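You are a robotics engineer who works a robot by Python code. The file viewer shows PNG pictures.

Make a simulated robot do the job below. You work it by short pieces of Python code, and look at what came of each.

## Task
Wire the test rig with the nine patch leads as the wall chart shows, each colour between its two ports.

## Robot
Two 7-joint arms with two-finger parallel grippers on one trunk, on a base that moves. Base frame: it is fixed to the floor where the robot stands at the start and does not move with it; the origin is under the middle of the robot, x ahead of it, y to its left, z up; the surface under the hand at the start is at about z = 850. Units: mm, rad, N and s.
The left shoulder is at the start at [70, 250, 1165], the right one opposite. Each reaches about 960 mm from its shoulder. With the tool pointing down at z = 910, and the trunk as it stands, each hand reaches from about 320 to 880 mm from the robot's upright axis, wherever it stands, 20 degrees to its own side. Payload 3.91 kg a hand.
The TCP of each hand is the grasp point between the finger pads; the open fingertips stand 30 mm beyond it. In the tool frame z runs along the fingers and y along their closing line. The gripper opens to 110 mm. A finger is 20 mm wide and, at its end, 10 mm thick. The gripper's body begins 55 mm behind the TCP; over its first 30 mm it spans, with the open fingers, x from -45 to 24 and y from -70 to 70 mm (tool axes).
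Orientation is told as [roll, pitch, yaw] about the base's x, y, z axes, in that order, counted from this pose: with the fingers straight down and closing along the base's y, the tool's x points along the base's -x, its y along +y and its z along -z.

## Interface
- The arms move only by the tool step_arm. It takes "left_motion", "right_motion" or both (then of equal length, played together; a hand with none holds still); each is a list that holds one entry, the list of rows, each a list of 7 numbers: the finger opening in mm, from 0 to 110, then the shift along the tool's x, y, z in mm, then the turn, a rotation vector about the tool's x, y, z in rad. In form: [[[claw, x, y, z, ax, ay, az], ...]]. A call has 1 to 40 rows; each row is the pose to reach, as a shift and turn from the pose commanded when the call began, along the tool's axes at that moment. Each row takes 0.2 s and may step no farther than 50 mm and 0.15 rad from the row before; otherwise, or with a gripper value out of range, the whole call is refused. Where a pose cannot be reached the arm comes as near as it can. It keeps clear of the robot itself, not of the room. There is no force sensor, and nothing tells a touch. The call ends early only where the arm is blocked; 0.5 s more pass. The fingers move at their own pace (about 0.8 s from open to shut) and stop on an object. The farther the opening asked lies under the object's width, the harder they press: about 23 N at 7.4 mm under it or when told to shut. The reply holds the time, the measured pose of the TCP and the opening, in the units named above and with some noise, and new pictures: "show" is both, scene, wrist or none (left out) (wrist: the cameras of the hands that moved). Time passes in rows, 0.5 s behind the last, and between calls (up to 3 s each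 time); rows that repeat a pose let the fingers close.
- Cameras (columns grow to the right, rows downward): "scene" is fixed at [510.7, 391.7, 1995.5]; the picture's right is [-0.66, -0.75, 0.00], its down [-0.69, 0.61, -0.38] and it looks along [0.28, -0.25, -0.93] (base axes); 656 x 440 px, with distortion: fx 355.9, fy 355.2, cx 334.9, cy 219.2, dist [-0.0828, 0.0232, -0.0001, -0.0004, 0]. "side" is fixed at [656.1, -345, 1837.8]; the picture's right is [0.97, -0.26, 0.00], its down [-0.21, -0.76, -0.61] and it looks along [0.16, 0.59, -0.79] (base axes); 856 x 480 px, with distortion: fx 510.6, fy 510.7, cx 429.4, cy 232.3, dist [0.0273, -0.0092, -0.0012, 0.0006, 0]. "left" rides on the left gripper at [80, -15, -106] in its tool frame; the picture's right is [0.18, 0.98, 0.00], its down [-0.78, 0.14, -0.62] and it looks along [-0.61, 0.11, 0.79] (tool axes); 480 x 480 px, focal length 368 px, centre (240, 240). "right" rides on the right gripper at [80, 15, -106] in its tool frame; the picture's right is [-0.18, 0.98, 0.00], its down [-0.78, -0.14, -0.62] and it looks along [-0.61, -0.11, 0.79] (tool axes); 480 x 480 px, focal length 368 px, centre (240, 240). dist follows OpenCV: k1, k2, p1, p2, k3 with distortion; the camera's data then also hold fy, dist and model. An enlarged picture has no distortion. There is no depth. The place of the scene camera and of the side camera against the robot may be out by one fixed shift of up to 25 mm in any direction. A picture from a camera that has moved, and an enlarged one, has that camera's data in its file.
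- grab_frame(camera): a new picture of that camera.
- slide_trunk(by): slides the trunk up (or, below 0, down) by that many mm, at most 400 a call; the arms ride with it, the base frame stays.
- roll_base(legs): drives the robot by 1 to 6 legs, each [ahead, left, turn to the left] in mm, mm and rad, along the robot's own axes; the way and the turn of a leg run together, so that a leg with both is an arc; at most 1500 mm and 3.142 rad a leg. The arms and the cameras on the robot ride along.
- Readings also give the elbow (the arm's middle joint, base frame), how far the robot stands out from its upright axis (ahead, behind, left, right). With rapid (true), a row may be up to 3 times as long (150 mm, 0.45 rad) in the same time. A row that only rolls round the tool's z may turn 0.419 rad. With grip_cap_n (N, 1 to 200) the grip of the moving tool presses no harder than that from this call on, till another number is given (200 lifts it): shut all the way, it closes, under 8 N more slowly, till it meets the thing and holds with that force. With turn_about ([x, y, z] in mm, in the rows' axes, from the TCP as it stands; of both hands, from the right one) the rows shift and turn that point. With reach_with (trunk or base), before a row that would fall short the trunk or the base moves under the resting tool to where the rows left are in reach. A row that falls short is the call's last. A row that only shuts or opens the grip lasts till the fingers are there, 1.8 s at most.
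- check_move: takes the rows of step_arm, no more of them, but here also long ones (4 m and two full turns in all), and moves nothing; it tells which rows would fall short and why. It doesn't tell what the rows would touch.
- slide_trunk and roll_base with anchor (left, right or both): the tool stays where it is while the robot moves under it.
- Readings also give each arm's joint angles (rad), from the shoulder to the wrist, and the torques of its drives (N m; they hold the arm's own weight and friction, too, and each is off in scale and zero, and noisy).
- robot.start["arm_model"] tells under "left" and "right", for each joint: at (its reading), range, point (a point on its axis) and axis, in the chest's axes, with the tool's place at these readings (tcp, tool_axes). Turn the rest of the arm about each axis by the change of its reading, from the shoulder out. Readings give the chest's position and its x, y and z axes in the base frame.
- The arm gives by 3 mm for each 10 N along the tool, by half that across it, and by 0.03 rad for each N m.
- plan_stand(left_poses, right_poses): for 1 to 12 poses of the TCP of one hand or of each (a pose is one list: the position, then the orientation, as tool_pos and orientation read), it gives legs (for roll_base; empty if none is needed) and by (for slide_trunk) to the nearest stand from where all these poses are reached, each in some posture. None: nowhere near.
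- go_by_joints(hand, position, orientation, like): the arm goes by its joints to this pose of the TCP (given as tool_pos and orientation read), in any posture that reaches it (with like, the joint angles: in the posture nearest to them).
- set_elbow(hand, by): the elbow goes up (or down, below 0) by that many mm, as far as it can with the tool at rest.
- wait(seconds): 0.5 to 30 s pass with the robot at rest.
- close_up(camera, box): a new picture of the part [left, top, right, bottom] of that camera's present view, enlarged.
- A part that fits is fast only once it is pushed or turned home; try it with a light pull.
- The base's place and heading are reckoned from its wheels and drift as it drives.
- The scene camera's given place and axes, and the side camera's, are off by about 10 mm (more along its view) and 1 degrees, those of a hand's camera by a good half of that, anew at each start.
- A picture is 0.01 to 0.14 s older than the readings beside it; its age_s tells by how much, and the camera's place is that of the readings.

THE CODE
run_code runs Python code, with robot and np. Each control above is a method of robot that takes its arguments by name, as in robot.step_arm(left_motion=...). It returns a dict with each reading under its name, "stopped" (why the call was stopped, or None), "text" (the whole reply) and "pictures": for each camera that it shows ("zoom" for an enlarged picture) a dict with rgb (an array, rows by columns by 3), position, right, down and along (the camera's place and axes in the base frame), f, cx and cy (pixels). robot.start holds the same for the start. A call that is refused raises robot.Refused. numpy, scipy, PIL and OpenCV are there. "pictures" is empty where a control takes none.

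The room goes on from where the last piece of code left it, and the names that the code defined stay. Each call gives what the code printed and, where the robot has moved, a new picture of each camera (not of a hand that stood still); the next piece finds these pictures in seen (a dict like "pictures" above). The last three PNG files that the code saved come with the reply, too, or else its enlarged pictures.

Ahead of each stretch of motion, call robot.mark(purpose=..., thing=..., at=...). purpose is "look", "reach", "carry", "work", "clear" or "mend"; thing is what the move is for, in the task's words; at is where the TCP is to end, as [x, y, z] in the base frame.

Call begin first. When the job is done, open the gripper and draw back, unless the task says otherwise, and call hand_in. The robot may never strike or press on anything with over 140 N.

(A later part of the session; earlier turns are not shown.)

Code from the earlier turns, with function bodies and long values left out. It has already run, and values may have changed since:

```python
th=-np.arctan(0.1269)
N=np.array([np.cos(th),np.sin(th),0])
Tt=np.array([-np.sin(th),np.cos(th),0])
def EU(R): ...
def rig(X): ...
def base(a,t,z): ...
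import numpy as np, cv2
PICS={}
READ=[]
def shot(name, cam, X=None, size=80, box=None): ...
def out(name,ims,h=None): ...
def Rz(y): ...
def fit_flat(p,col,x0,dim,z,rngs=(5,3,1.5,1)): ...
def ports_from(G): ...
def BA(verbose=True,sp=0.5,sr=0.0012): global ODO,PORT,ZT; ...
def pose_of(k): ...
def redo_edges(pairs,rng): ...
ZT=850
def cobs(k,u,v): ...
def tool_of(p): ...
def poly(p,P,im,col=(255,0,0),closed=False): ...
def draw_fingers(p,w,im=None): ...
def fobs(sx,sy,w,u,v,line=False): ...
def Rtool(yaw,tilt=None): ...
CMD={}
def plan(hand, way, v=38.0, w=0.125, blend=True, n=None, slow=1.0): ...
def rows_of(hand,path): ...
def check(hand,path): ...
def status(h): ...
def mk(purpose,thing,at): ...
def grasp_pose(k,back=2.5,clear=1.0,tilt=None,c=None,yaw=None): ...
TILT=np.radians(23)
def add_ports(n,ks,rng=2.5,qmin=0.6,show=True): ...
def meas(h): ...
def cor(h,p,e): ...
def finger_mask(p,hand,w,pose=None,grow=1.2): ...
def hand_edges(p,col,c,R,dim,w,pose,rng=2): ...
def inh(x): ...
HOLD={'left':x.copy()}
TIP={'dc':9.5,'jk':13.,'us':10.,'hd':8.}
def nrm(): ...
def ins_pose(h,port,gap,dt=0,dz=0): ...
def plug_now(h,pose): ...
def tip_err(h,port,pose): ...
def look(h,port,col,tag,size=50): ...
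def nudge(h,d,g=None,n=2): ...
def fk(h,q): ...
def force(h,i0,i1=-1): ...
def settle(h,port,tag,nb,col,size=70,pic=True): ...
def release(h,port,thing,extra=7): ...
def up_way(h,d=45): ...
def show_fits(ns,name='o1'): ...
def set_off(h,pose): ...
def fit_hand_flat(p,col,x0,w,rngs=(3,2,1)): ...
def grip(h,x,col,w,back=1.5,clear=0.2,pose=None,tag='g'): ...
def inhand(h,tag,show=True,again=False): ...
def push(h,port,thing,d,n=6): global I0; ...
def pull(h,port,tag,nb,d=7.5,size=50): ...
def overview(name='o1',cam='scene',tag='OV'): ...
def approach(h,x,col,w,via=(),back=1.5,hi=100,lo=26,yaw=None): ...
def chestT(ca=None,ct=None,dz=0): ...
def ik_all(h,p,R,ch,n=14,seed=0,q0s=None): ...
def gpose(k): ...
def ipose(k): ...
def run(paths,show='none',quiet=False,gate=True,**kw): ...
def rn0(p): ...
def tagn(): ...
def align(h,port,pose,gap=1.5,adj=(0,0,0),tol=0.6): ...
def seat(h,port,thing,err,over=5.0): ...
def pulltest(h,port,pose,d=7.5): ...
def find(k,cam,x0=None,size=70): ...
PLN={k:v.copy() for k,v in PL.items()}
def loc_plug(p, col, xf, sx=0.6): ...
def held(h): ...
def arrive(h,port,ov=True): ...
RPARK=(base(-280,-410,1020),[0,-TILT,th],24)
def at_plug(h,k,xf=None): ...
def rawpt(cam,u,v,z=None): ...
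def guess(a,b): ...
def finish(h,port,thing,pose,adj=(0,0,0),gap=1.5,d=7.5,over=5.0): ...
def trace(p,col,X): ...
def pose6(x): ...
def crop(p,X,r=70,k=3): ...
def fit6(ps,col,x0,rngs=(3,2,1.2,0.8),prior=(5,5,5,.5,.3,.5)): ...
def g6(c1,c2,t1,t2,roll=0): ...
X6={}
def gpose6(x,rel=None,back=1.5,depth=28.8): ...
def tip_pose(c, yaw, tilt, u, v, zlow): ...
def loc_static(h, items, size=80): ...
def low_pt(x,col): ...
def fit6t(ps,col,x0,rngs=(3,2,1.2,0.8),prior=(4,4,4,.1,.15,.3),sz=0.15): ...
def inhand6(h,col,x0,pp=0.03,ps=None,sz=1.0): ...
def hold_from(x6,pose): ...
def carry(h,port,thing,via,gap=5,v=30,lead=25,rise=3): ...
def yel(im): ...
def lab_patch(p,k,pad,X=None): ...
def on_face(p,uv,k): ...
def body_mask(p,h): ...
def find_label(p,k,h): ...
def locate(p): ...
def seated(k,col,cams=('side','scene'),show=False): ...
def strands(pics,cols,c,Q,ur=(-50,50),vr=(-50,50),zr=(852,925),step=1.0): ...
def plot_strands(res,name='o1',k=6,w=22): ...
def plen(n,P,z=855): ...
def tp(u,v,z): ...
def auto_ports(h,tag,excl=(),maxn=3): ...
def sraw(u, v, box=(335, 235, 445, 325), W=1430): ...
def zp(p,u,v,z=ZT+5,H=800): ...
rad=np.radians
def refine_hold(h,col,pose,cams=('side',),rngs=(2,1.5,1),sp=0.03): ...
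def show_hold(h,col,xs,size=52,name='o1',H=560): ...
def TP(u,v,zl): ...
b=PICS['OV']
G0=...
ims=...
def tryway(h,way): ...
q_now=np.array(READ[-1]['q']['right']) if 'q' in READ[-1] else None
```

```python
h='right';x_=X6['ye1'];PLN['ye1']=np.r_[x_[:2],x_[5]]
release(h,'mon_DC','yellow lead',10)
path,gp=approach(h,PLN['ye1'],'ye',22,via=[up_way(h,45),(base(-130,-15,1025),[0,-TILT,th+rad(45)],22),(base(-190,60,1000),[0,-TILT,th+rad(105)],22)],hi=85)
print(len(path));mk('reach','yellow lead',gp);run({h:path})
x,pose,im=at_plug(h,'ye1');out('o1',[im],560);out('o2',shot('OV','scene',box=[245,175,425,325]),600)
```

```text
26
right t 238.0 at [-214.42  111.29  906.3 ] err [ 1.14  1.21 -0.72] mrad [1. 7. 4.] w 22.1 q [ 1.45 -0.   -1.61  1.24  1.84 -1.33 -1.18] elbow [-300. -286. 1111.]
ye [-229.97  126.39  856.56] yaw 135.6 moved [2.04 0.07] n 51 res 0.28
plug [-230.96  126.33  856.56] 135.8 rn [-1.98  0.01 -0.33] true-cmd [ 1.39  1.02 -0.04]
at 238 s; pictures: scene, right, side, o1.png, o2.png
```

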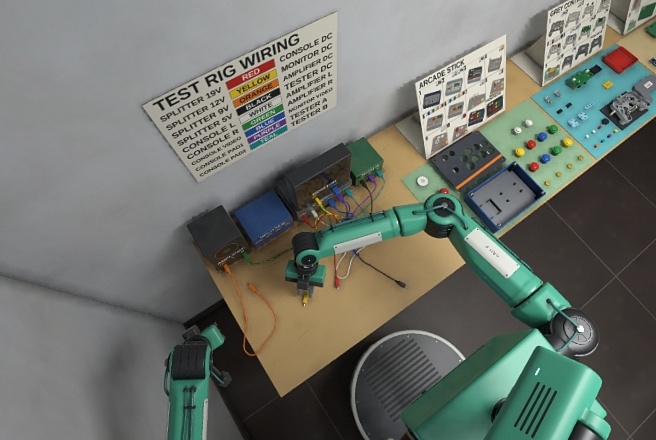

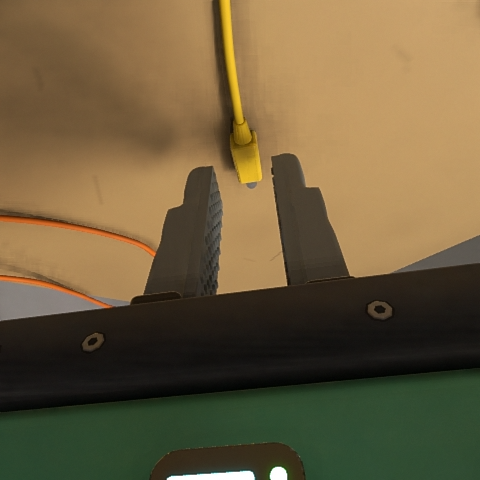

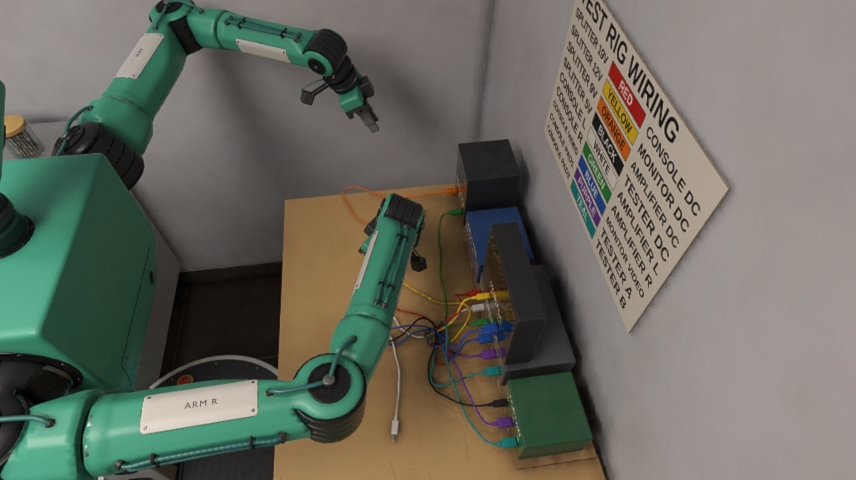

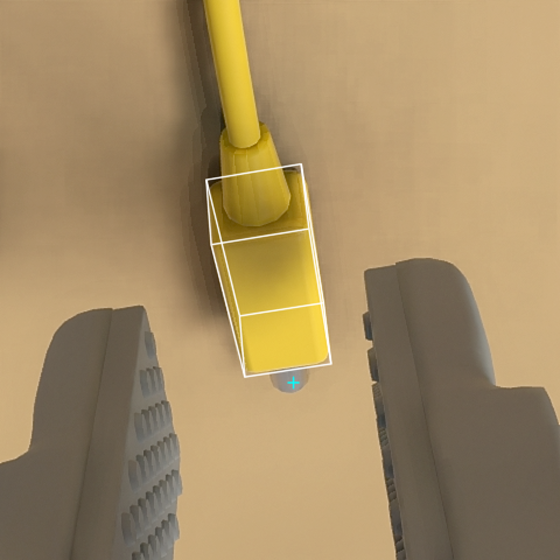

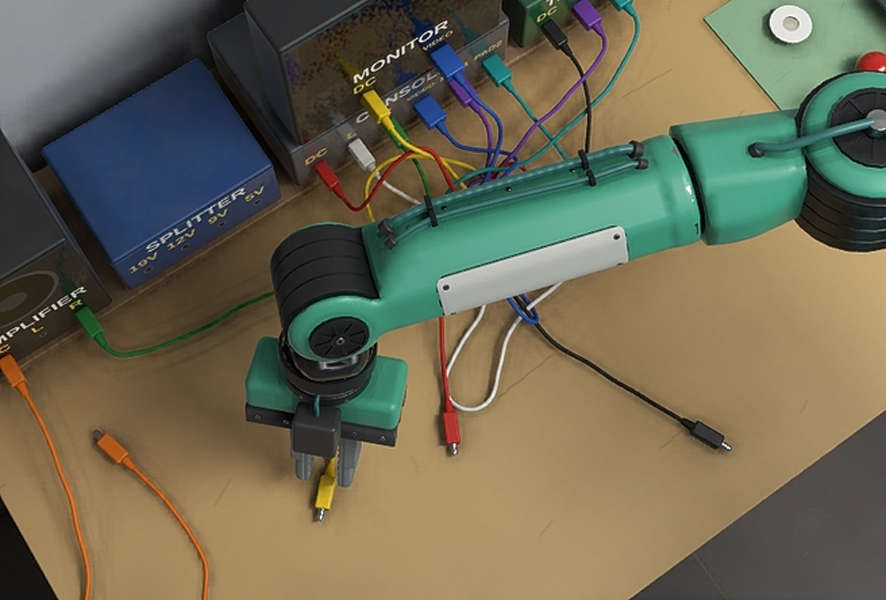

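```python
grip(h,x,'ye',22,pose=pose,clear=-0.4,back=2)
r_=held(h);show_hold(h,'ye',[HOLD[h]]);print(HOLD[h])
```

```text
right t 239.7 at [-223.68  115.96  883.3 ] err [-0.64 -0.27  0.77] mrad [-2.  4. -2.] w 10.9 q [ 1.42 -0.01 -1.63  1.25  1.8  -1.3  -1.16] elbow [-304. -283. 1097.]
ports []
hand-target [-1.58 -0.82  0.6 ] cl [-1.24 -1.65 29.28]
hold [-0.89 28.86 -0.01  0.  ] 9 0.46
[-0.89 28.86 -0.01  0.  ]
at 240 s; pictures: scene, right, side, o1.png
```

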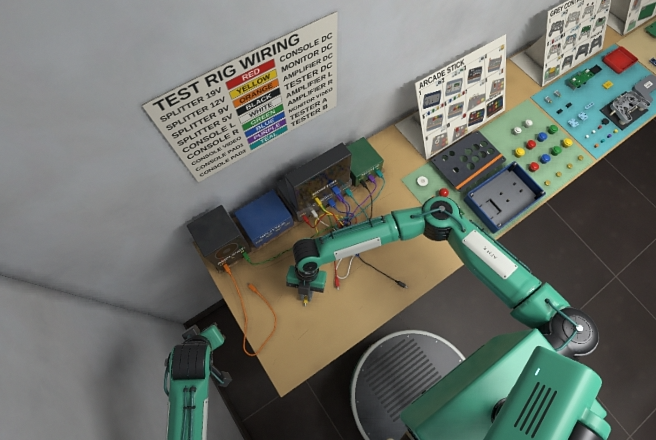

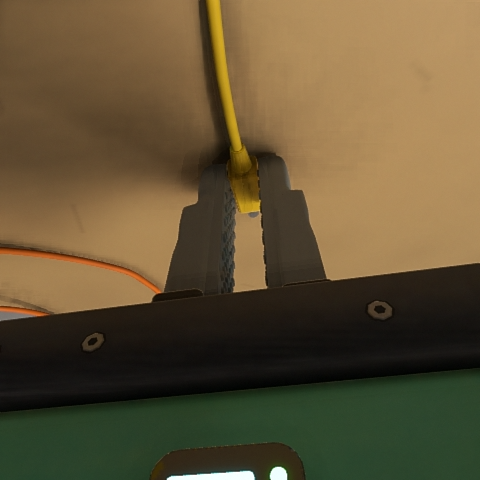

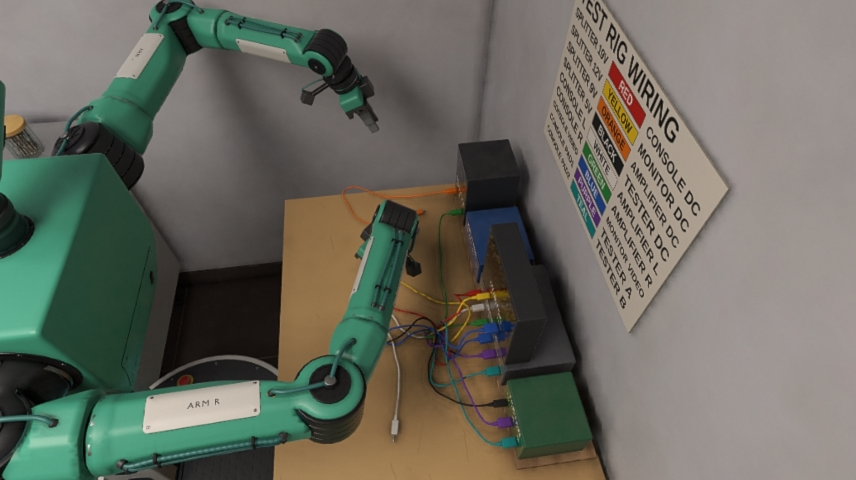

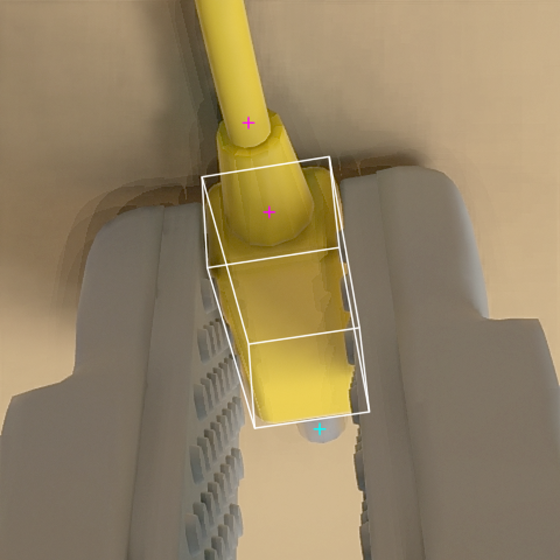

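```python
HOLD[h]=np.array([-1.1,28.7,0,0])
path,ip=carry(h,'sp12','yellow lead',[(base(-205,110,925),th+rad(122)),(base(-155,106,958),th+rad(65)),(base(-103,113,952),th+rad(15))],gap=4.5,lead=14,rise=4)
print(len(path));mk('carry','yellow lead',ip);run({h:path})
pose=arrive(h,'sp12')
```

```text
23
right t 244.7 at [-41.72 115.06 914.3 ] err [ 0.6   0.43 -0.06] mrad [-2. -0.  3.] w 10.9 q [ 1.59 -0.24 -1.85  0.85  1.4  -1.19  1.17] elbow [-312. -197. 1163.]
ports [('sp19', 0.87, [0.1, -0.9]), ('sp5', 0.91, [-0.2, -0.9])]
tip err [-2.34  0.15 -0.14] [-0.1  -0.01  0.14]
true-cmd [1.66 0.62 0.16]
at 245 s; pictures: scene, right, side, o1.png, o2.png
```

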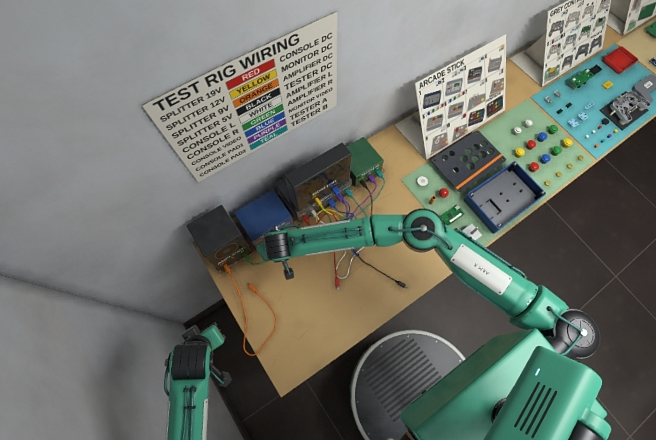

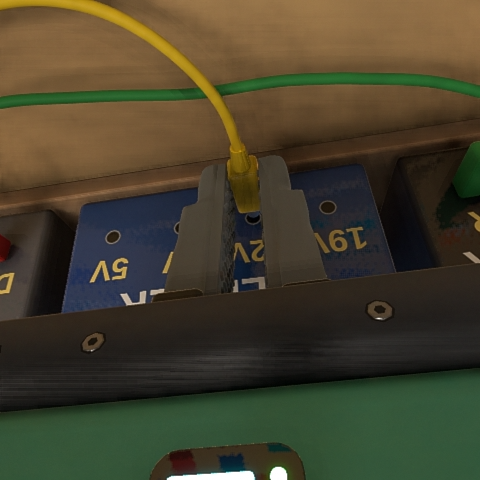

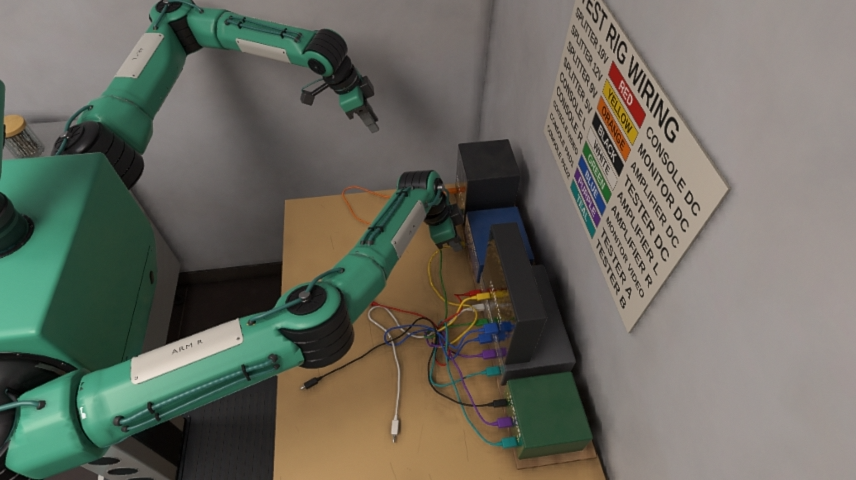

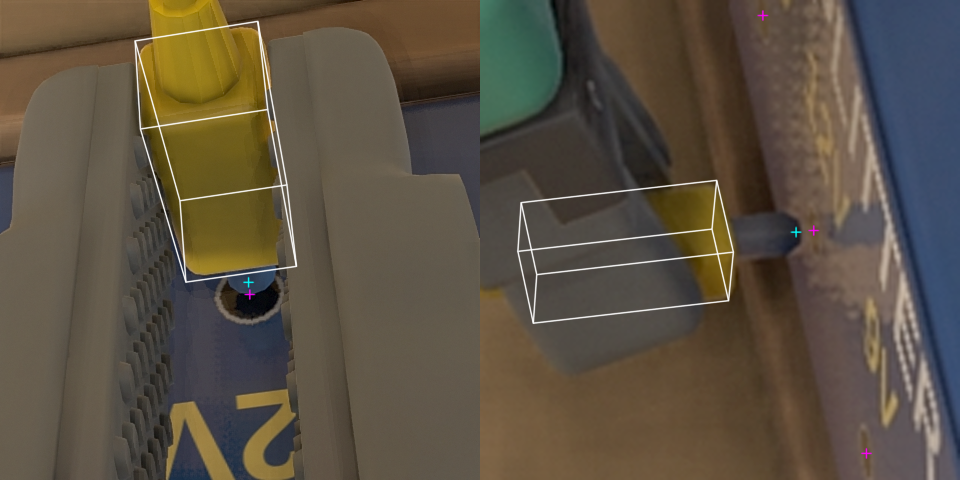

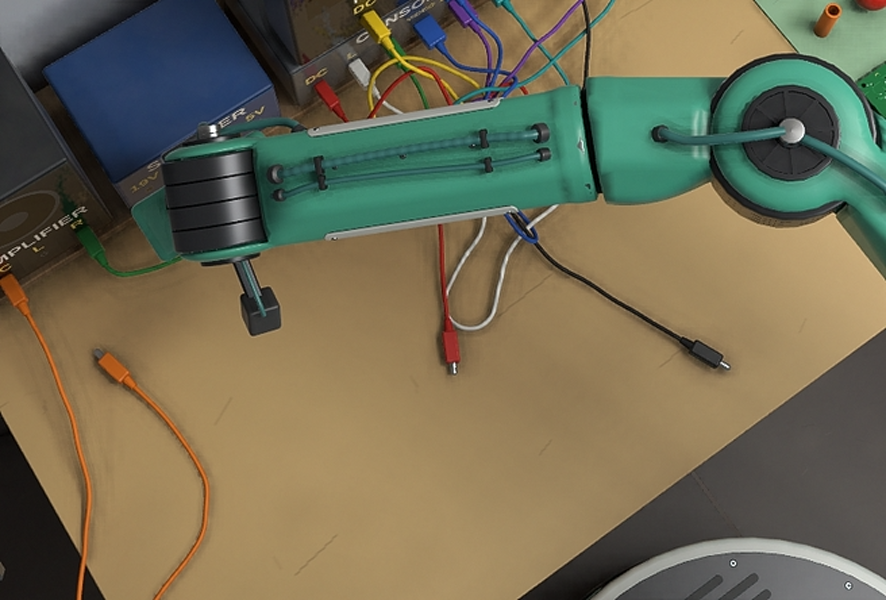

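```python
pose=seat(h,'sp12','yellow lead',np.array([-2.3,0.2,-0.25]))
if tip_err(h,'sp12',pose)[0][0]>TIP['dc']-1.2: print(pulltest(h,'sp12',pose,8))
p_,R_=ipose('sp19');tryway('right',[(base(-90,130,950),[0,-TILT,th],20),(p_-N*25,[0,-TILT,th],20),(p_+N*6,[0,-TILT,th],20)])
for dn in (8,14,20): tryway('right',[(base(-90,130,950),[0,-TILT,th],20),(p_-N*25,[0,-TILT,th],20),(p_+N*dn+Tt*dn,[0,-TILT,th],20)])
```

```text
right t 246.2 at [-29.58 115.5  915.4 ] err [-4.06  0.99  0.79] mrad [-5. 13.  2.] w 10.9 q [ 1.57 -0.27 -1.84  0.75  1.41 -1.2   1.1 ] elbow [-314. -180. 1158.]
force [13.42  3.33 -0.84]
ports [('sp19', 0.85, [0.5, 0.6]), ('sp5', 0.91, [0.3, 0.7])]
tip err [ 8.89 -0.04  0.43] [-0.38  0.64  0.08]
true-cmd [-3.62  0.78  0.86]
ports [('sp19', 0.85, [0.4, -0.3]), ('sp5', 0.91, [0.6, -0.2])]
pull force [-2.31 -0.25 -2.85] depth 8.9 -> 8.9 true-cmd [3.96 0.64 0.24]
True
5 every row is in reach
5 right hand would fall short: row 5 (row 5: joint 2 at its end (1 is at the shoulder); short by 10.0 mm and 0.0 rad; no clear posture reaches the last pose from here; it does with the base 100.0 mm ahead and 0.0 to the left; it does with the tool turned by [0.297, -0.401, 0.14] rad about the base axes; with reach_with the robot looks for a place from which the rows are in reach)
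6 right hand would fall short: row 5, 6 (row 5: joint 2 at its end (1 is at the shoulder); short by 9.0 mm and 0.0 rad; no clear posture reaches the last pose from here; it does with the base 100.0 mm ahead and 0.0 to the left; it does with the tool turned by [0.297, -0.401, 0.14] rad about the base axes; with reach_with the robot looks for a place from which the rows are in reach)
6 right hand would fall short: row 5, 6 (row 5: joint 2 at its end (1 is at the shoulder); short by 17.0 mm and 0.0 rad; no clear posture reaches the last pose from here; it does with the base 100.0 mm ahead and 0.0 to the left; it does with the tool turned by [0.297, -0.401, 0.14] rad about the base axes; with reach_with the robot looks for a place from which the rows are in reach)
at 247 s; pictures: scene, right, side, o1.png
```

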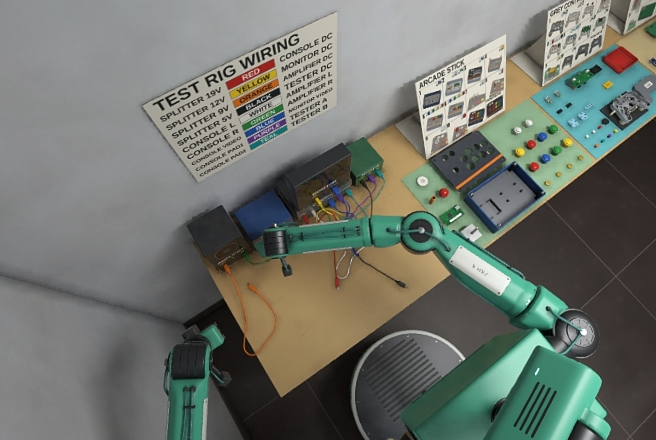

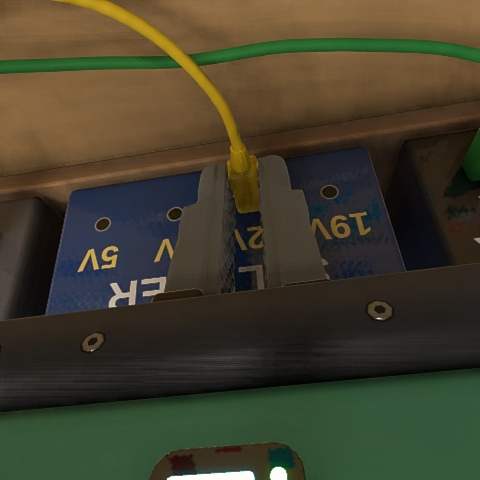

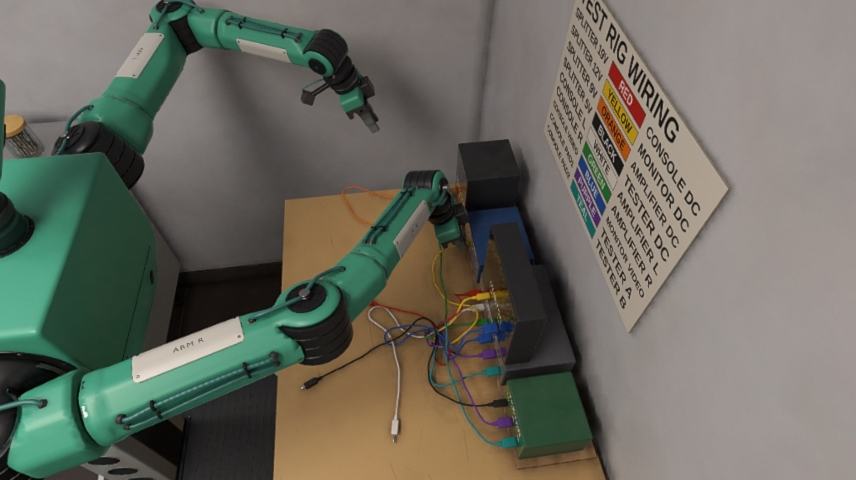

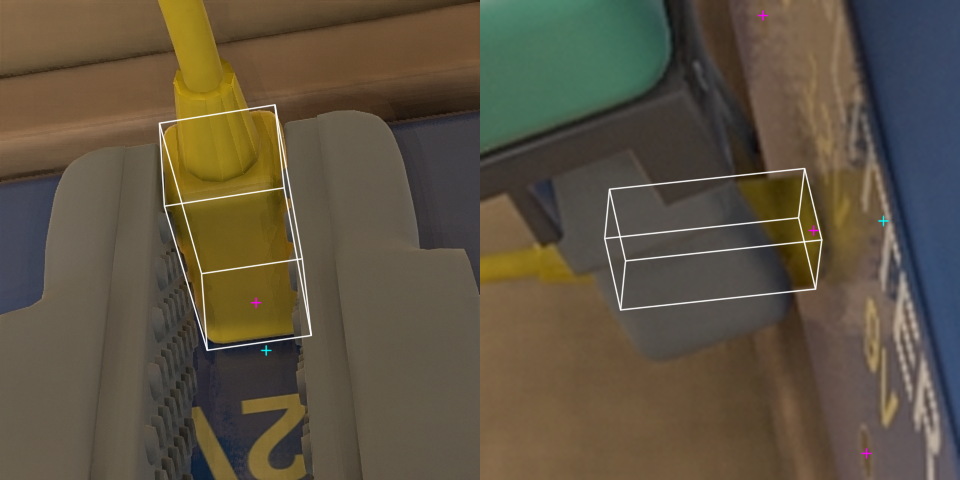

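```python
x_=X6['re2'];PLN['re2']=np.r_[x_[:2],x_[5]]
x,im=find('re2','scene')
print(RPARK, np.degrees(EU(CMD['left'][1])))
release('right','sp12','yellow lead',9)
yw=PLN['re2'][2]%(2*np.pi)-2*np.pi
pL,gp=approach('left',PLN['re2'],'re',22,via=[(base(-250,280,1035),[0,-TILT,th+rad(-75)],22),(base(-250,110,1005),[0,-TILT,th+rad(-165)],22)],hi=85,yaw=yw)
pR=plan('right',[up_way('right',50),(base(-150,30,1020),[0,-TILT,th+rad(5)],20),(base(-260,-250,1040),[0,-TILT,th+rad(15)],22),(base(-300,-470,1040),[0,-TILT,th+rad(20)],22)],v=36)
print(len(pL),len(pR))
n_=max(len(pL),len(pR));print(robot.check_move(left_motion=[rows_of('left',pL+[pL[-1]]*(n_-len(pL)))],right_motion=[rows_of('right',pR+[pR[-1]]*(n_-len(pR)))])['text'][:500])
```

```text
re [-245.36   14.24  856.56] yaw 153.0 moved [ 0.08 -0.1 ] n 44 res 0.65
(array([ 596.31, -187.89, 1020.  ]), [0, np.float64(-0.4014257279586958), np.float64(-0.12622532422672816)], 24) [  0.   -23.    -7.23]
35 24
every row is in reach
at 248 s; pictures: scene, right, side, 772_zoom.png
```

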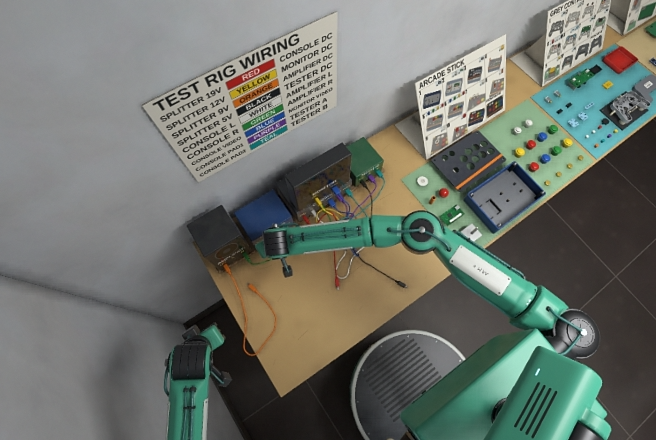

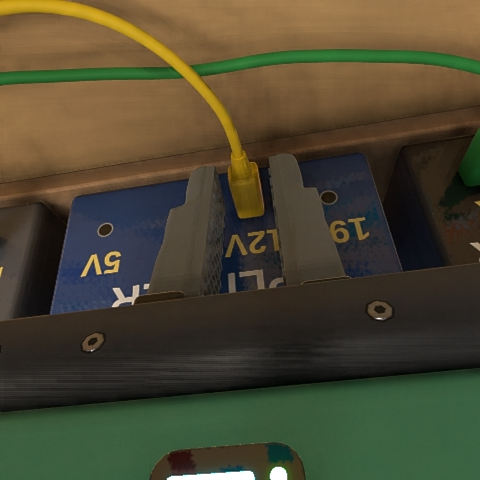

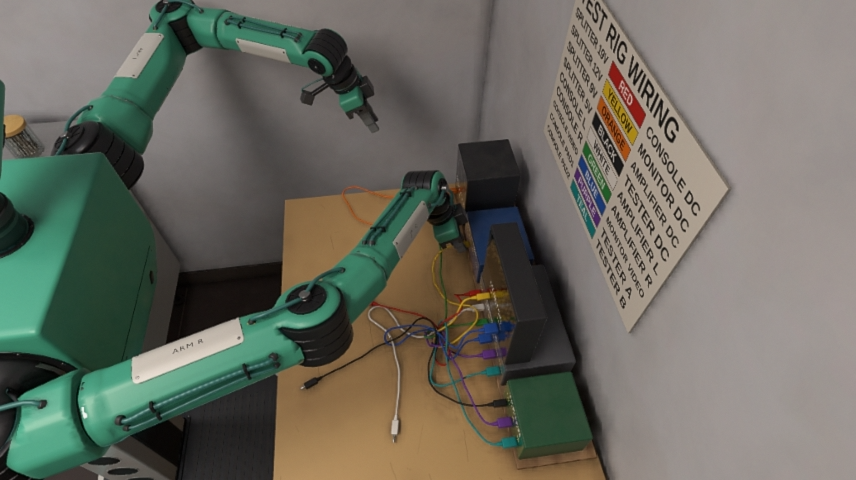

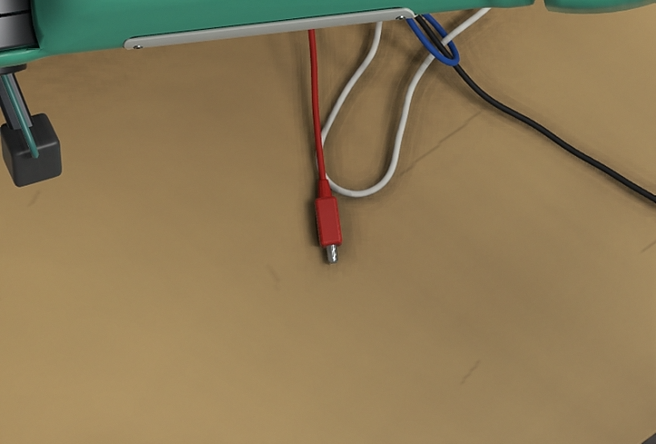

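```python
h='left';mk('reach','red lead',gp);run({'left':pL,'right':pR})
x,pose,im=at_plug(h,'re2');out('o1',[im],560);out('o2',shot('OS','side',box=[330,200,520,420]),800)
```

```text
left t 255.6 at [-223.59    4.89  909.4 ] err [1.35 1.06 2.38] mrad [4. 2. 1.] w 22.8 q [ 1.57  0.33 -1.78  1.52  1.84 -1.67 -2.44] elbow [-314.  302. 1161.]
right t 255.6 at [-298.59 -470.13 1038.  ] err [ 1.41 -0.13 -2.  ] mrad [ 5.  0. -4.] w 21.2 q [ 1.94  1.56 -1.79  2.23  1.54 -1.31  0.34] elbow [-671. -711. 1170.]
re [-244.22   14.2   856.56] yaw 152.9 moved [ 1.13 -0.19] n 50 res 0.36
plug [-244.9    14.25  856.56] 153.4 rn [-0.66  0.49  0.68] true-cmd [1.3  0.64 2.15]
at 256 s; pictures: scene, right, left, side, o1.png, o2.png
```

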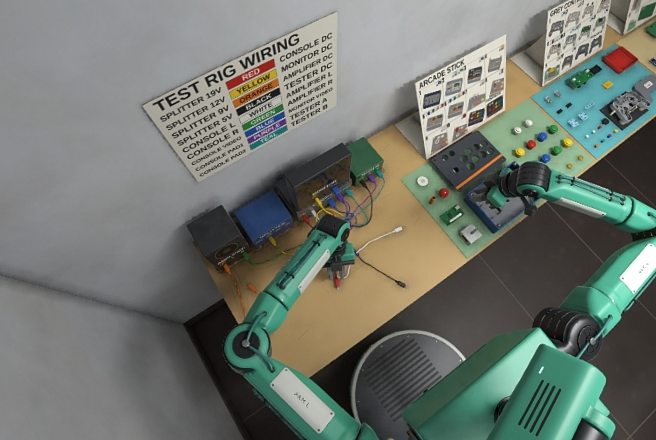

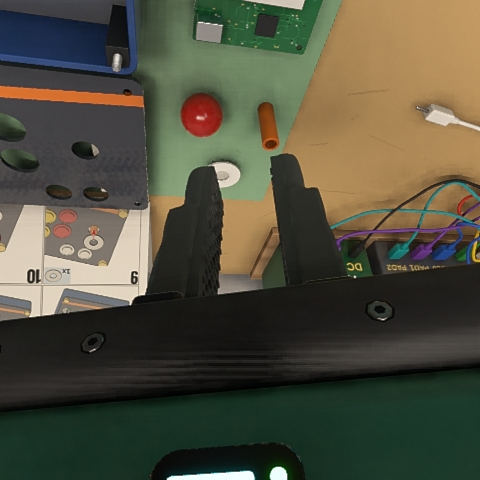

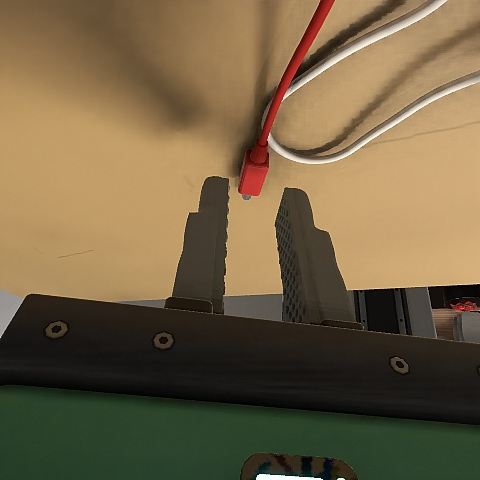

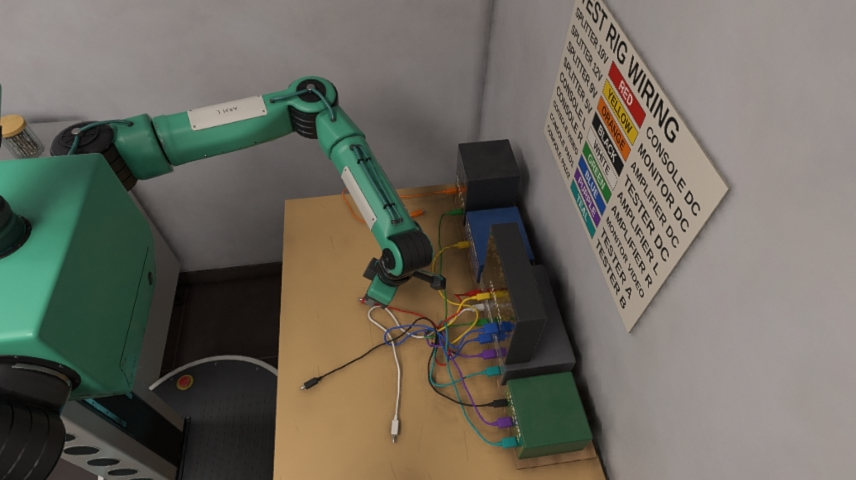

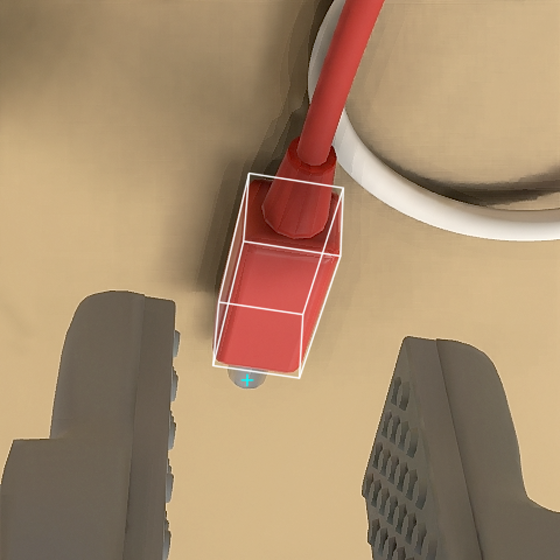

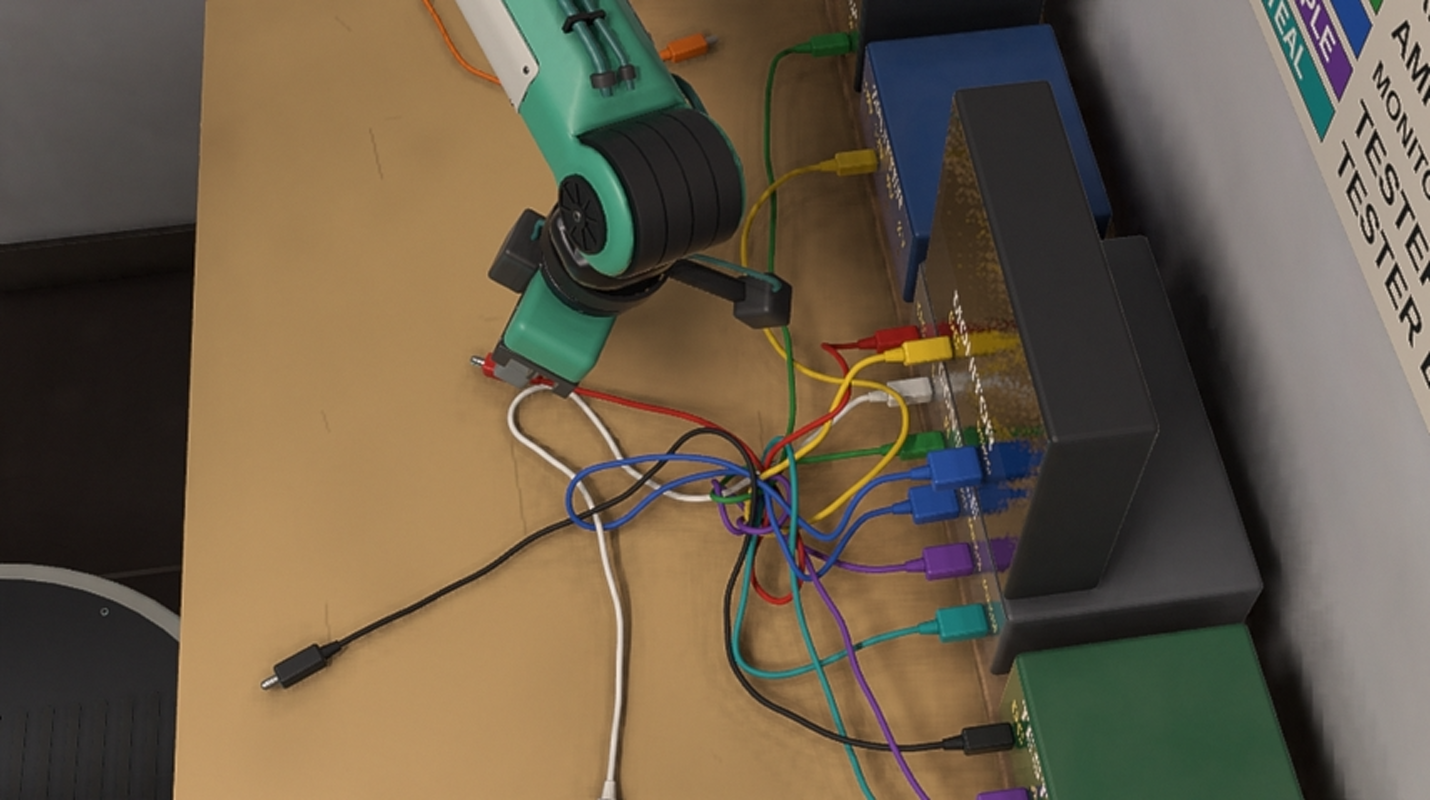

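```python
grip(h,x,'re',22,pose=pose,clear=-0.4,back=1.5)
r_=held(h);show_hold(h,'re',[HOLD[h],HOLD[h]+[0,-0.5,rad(3),0]]);print(HOLD[h])
```

```text
left t 257.3 at [-234.1    9.   882.3] err [0.92 0.99 1.96] mrad [ 3.  1. -0.] w 11.1 q [ 1.55  0.34 -1.81  1.56  1.82 -1.62 -2.41] elbow [-316.  308. 1148.]
ports []
hand-target [-0.94  0.02 -1.2 ] cl [-1.13 -0.38 27.32]
hold [-0.04 27.25 -0.    0.  ] 5 0.04
[-0.04 27.25 -0.    0.  ]
at 257 s; pictures: scene, left, side, o1.png
```

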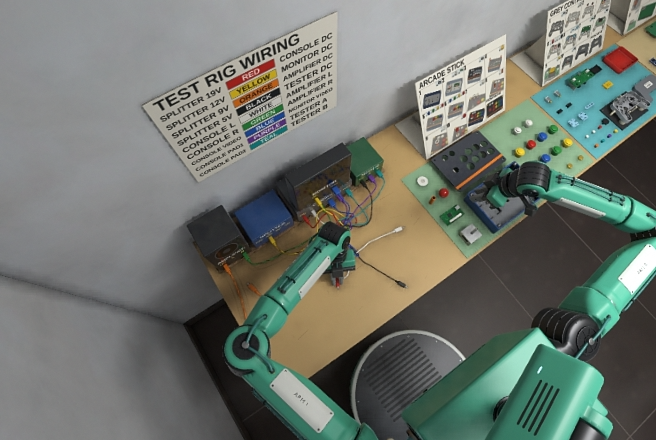

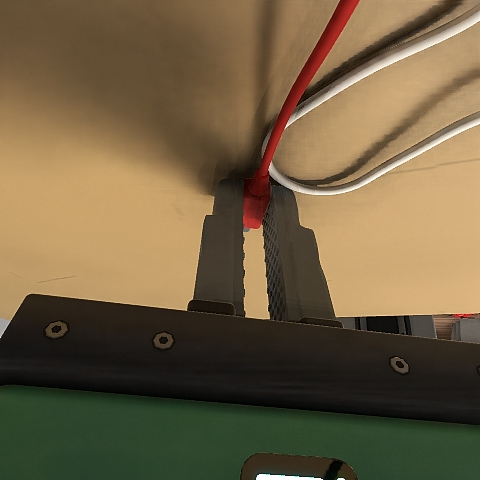

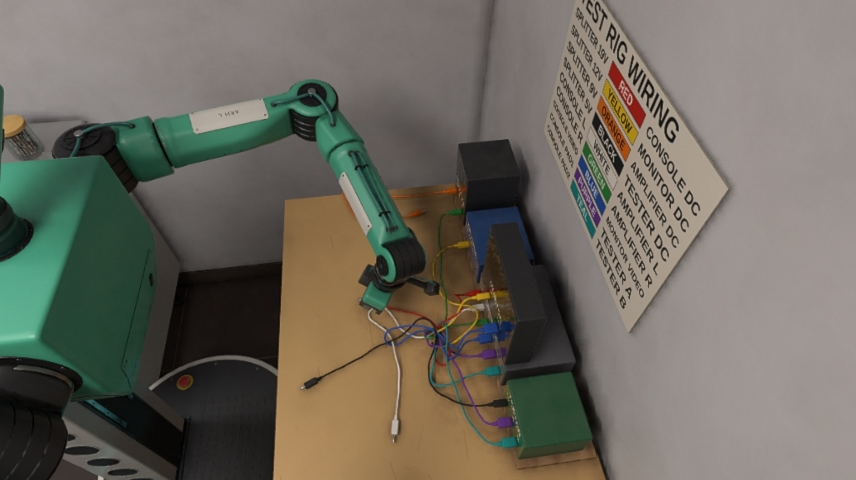

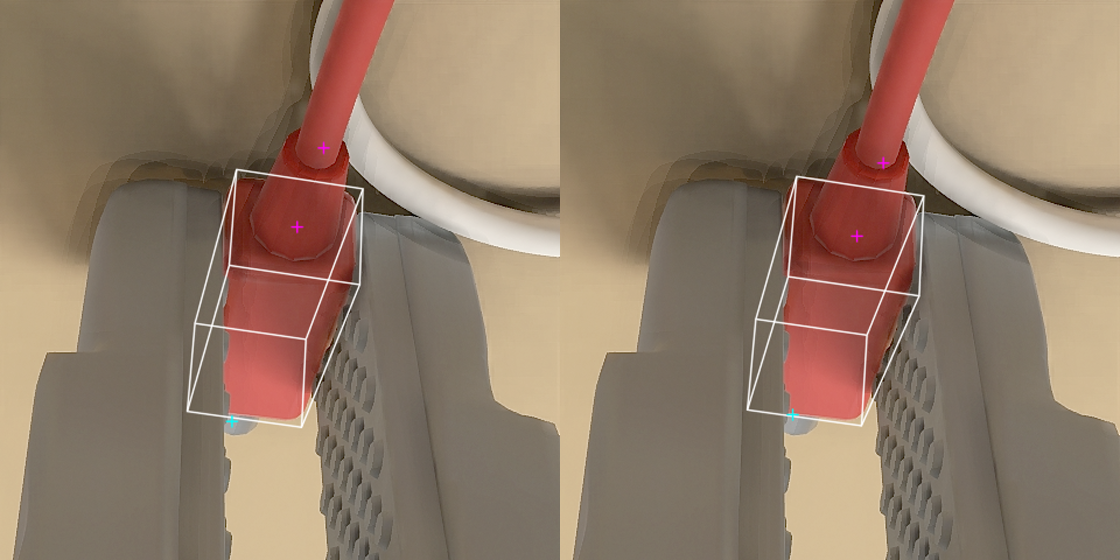

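```python
HOLD[h]=np.array([-0.3,27.3,0,0]);I1=len(READ)-1
path=plan(h,[(base(-236,35,912),[0,-TILT,th+rad(-208)],0),(base(-228,122,930),[0,-TILT,th+rad(-212)],0)],v=20)
mk('carry','red lead',base(-228,122,930));run({h:path});print(len(path),force(h,I1))
out('o2',shot('OS','side',box=[330,200,520,420]),800);out('o1',shot('OV','scene',box=[265,185,405,315]),700)
```

```text
left t 259.7 at [-227.39  122.95  930.2 ] err [0.61 0.95 0.2 ] mrad [1. 6. 2.] w 11.1 q [ 1.64  0.58 -1.8   1.68  1.8  -1.72 -2.62] elbow [-352.  394. 1180.]
10 [ 0.14  0.76 -1.  ]
at 260 s; pictures: scene, left, side, o2.png, o1.png
```

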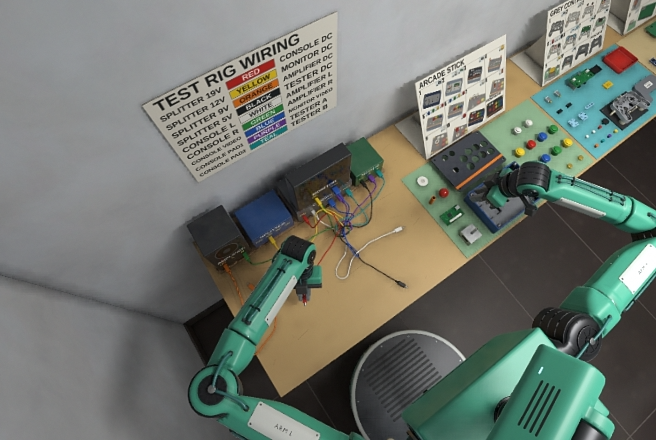

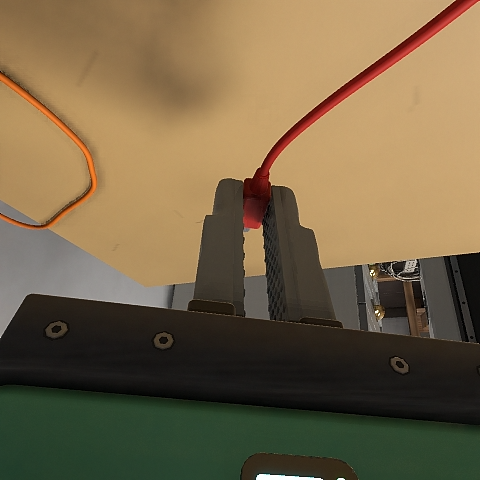

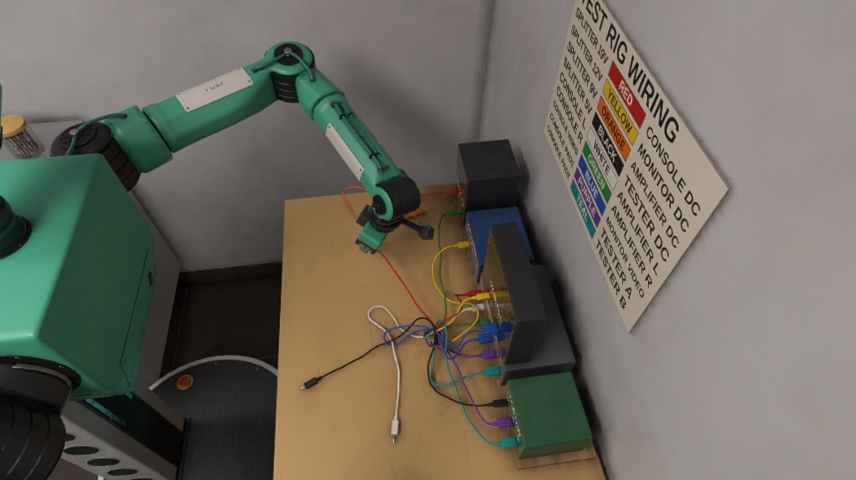

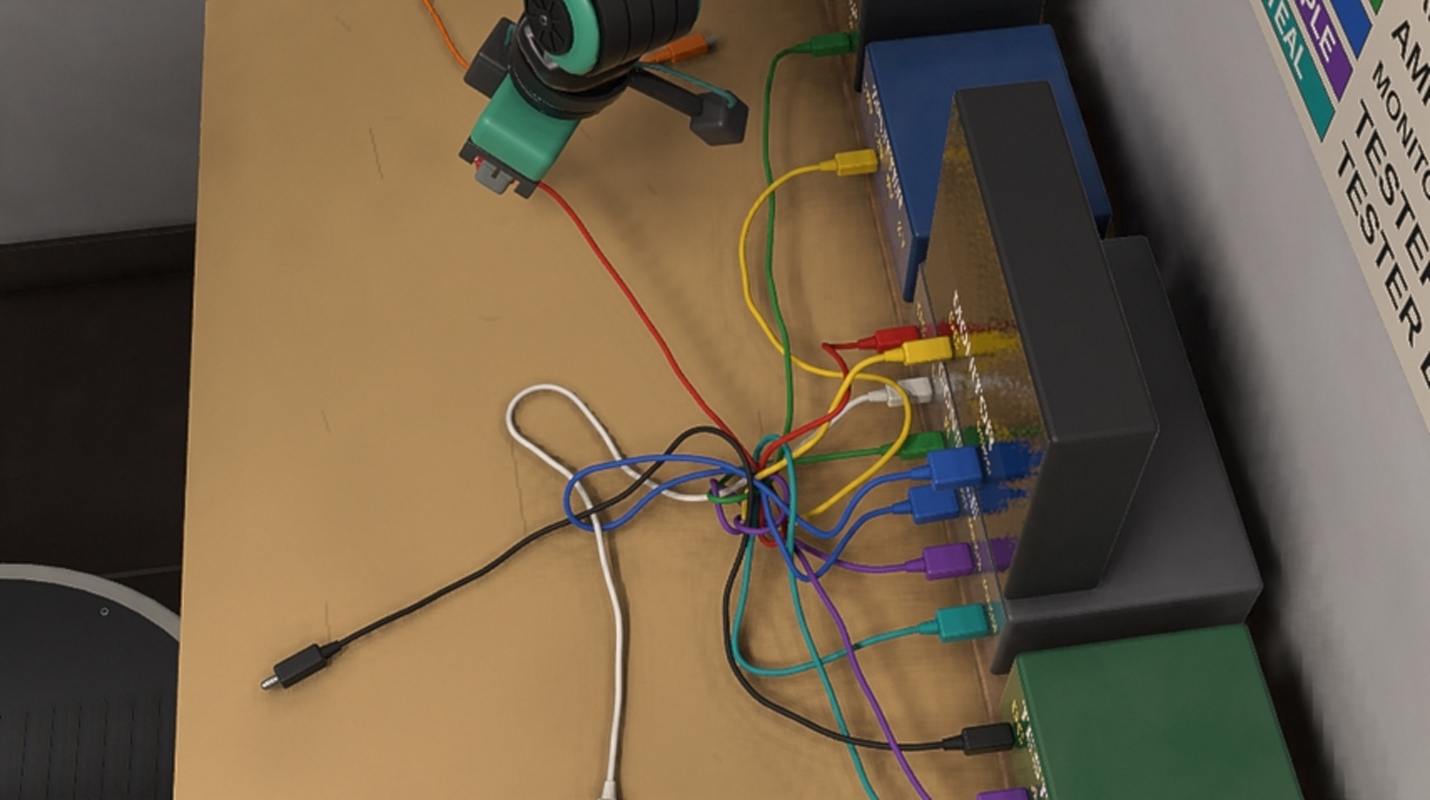

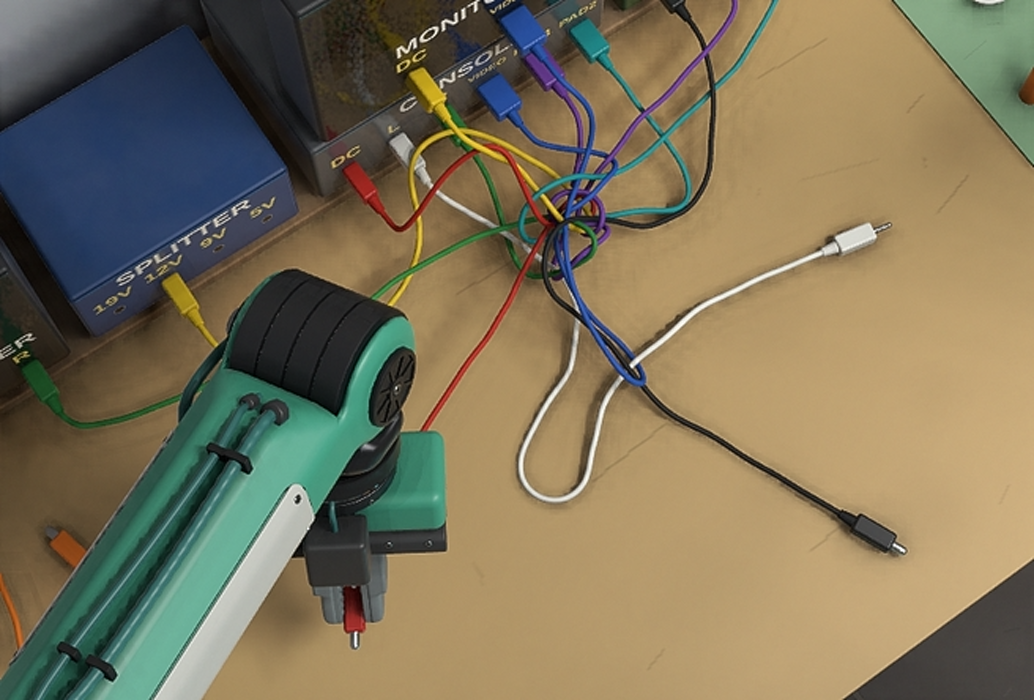

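```python
path,ip=carry(h,'sp19','red lead',[(base(-185,95,968),th+rad(-135)),(base(-130,105,968),th+rad(-45)),(base(-88,138,940),th+rad(-8))],gap=5,lead=14,rise=4)
print(len(path));mk('carry','red lead',ip);run({h:path})
pose=arrive(h,'sp19',ov=False);out('o2',shot('OS','side',box=[330,200,520,420]),800)
```

```text
35
left t 267.2 at [-43.11 151.48 914.1 ] err [-0.94  0.88  0.11] mrad [ 5.  2. -2.] w 11.1 q [ 1.76  0.59 -2.06  1.53  1.38 -0.97  1.04] elbow [-364.  401. 1220.]
ports [('sp9', 0.9, [0.7, 0.3]), ('sp5', 0.91, [0.6, 0.3]), ('amp_L', 0.83, [0.5, 0.3])]
tip err [-6.14  1.51 -0.29] [ 0.28  0.14 -0.07]
true-cmd [-1.09  0.93 -0.51]
at 267 s; pictures: scene, left, side, o1.png, o2.png
```

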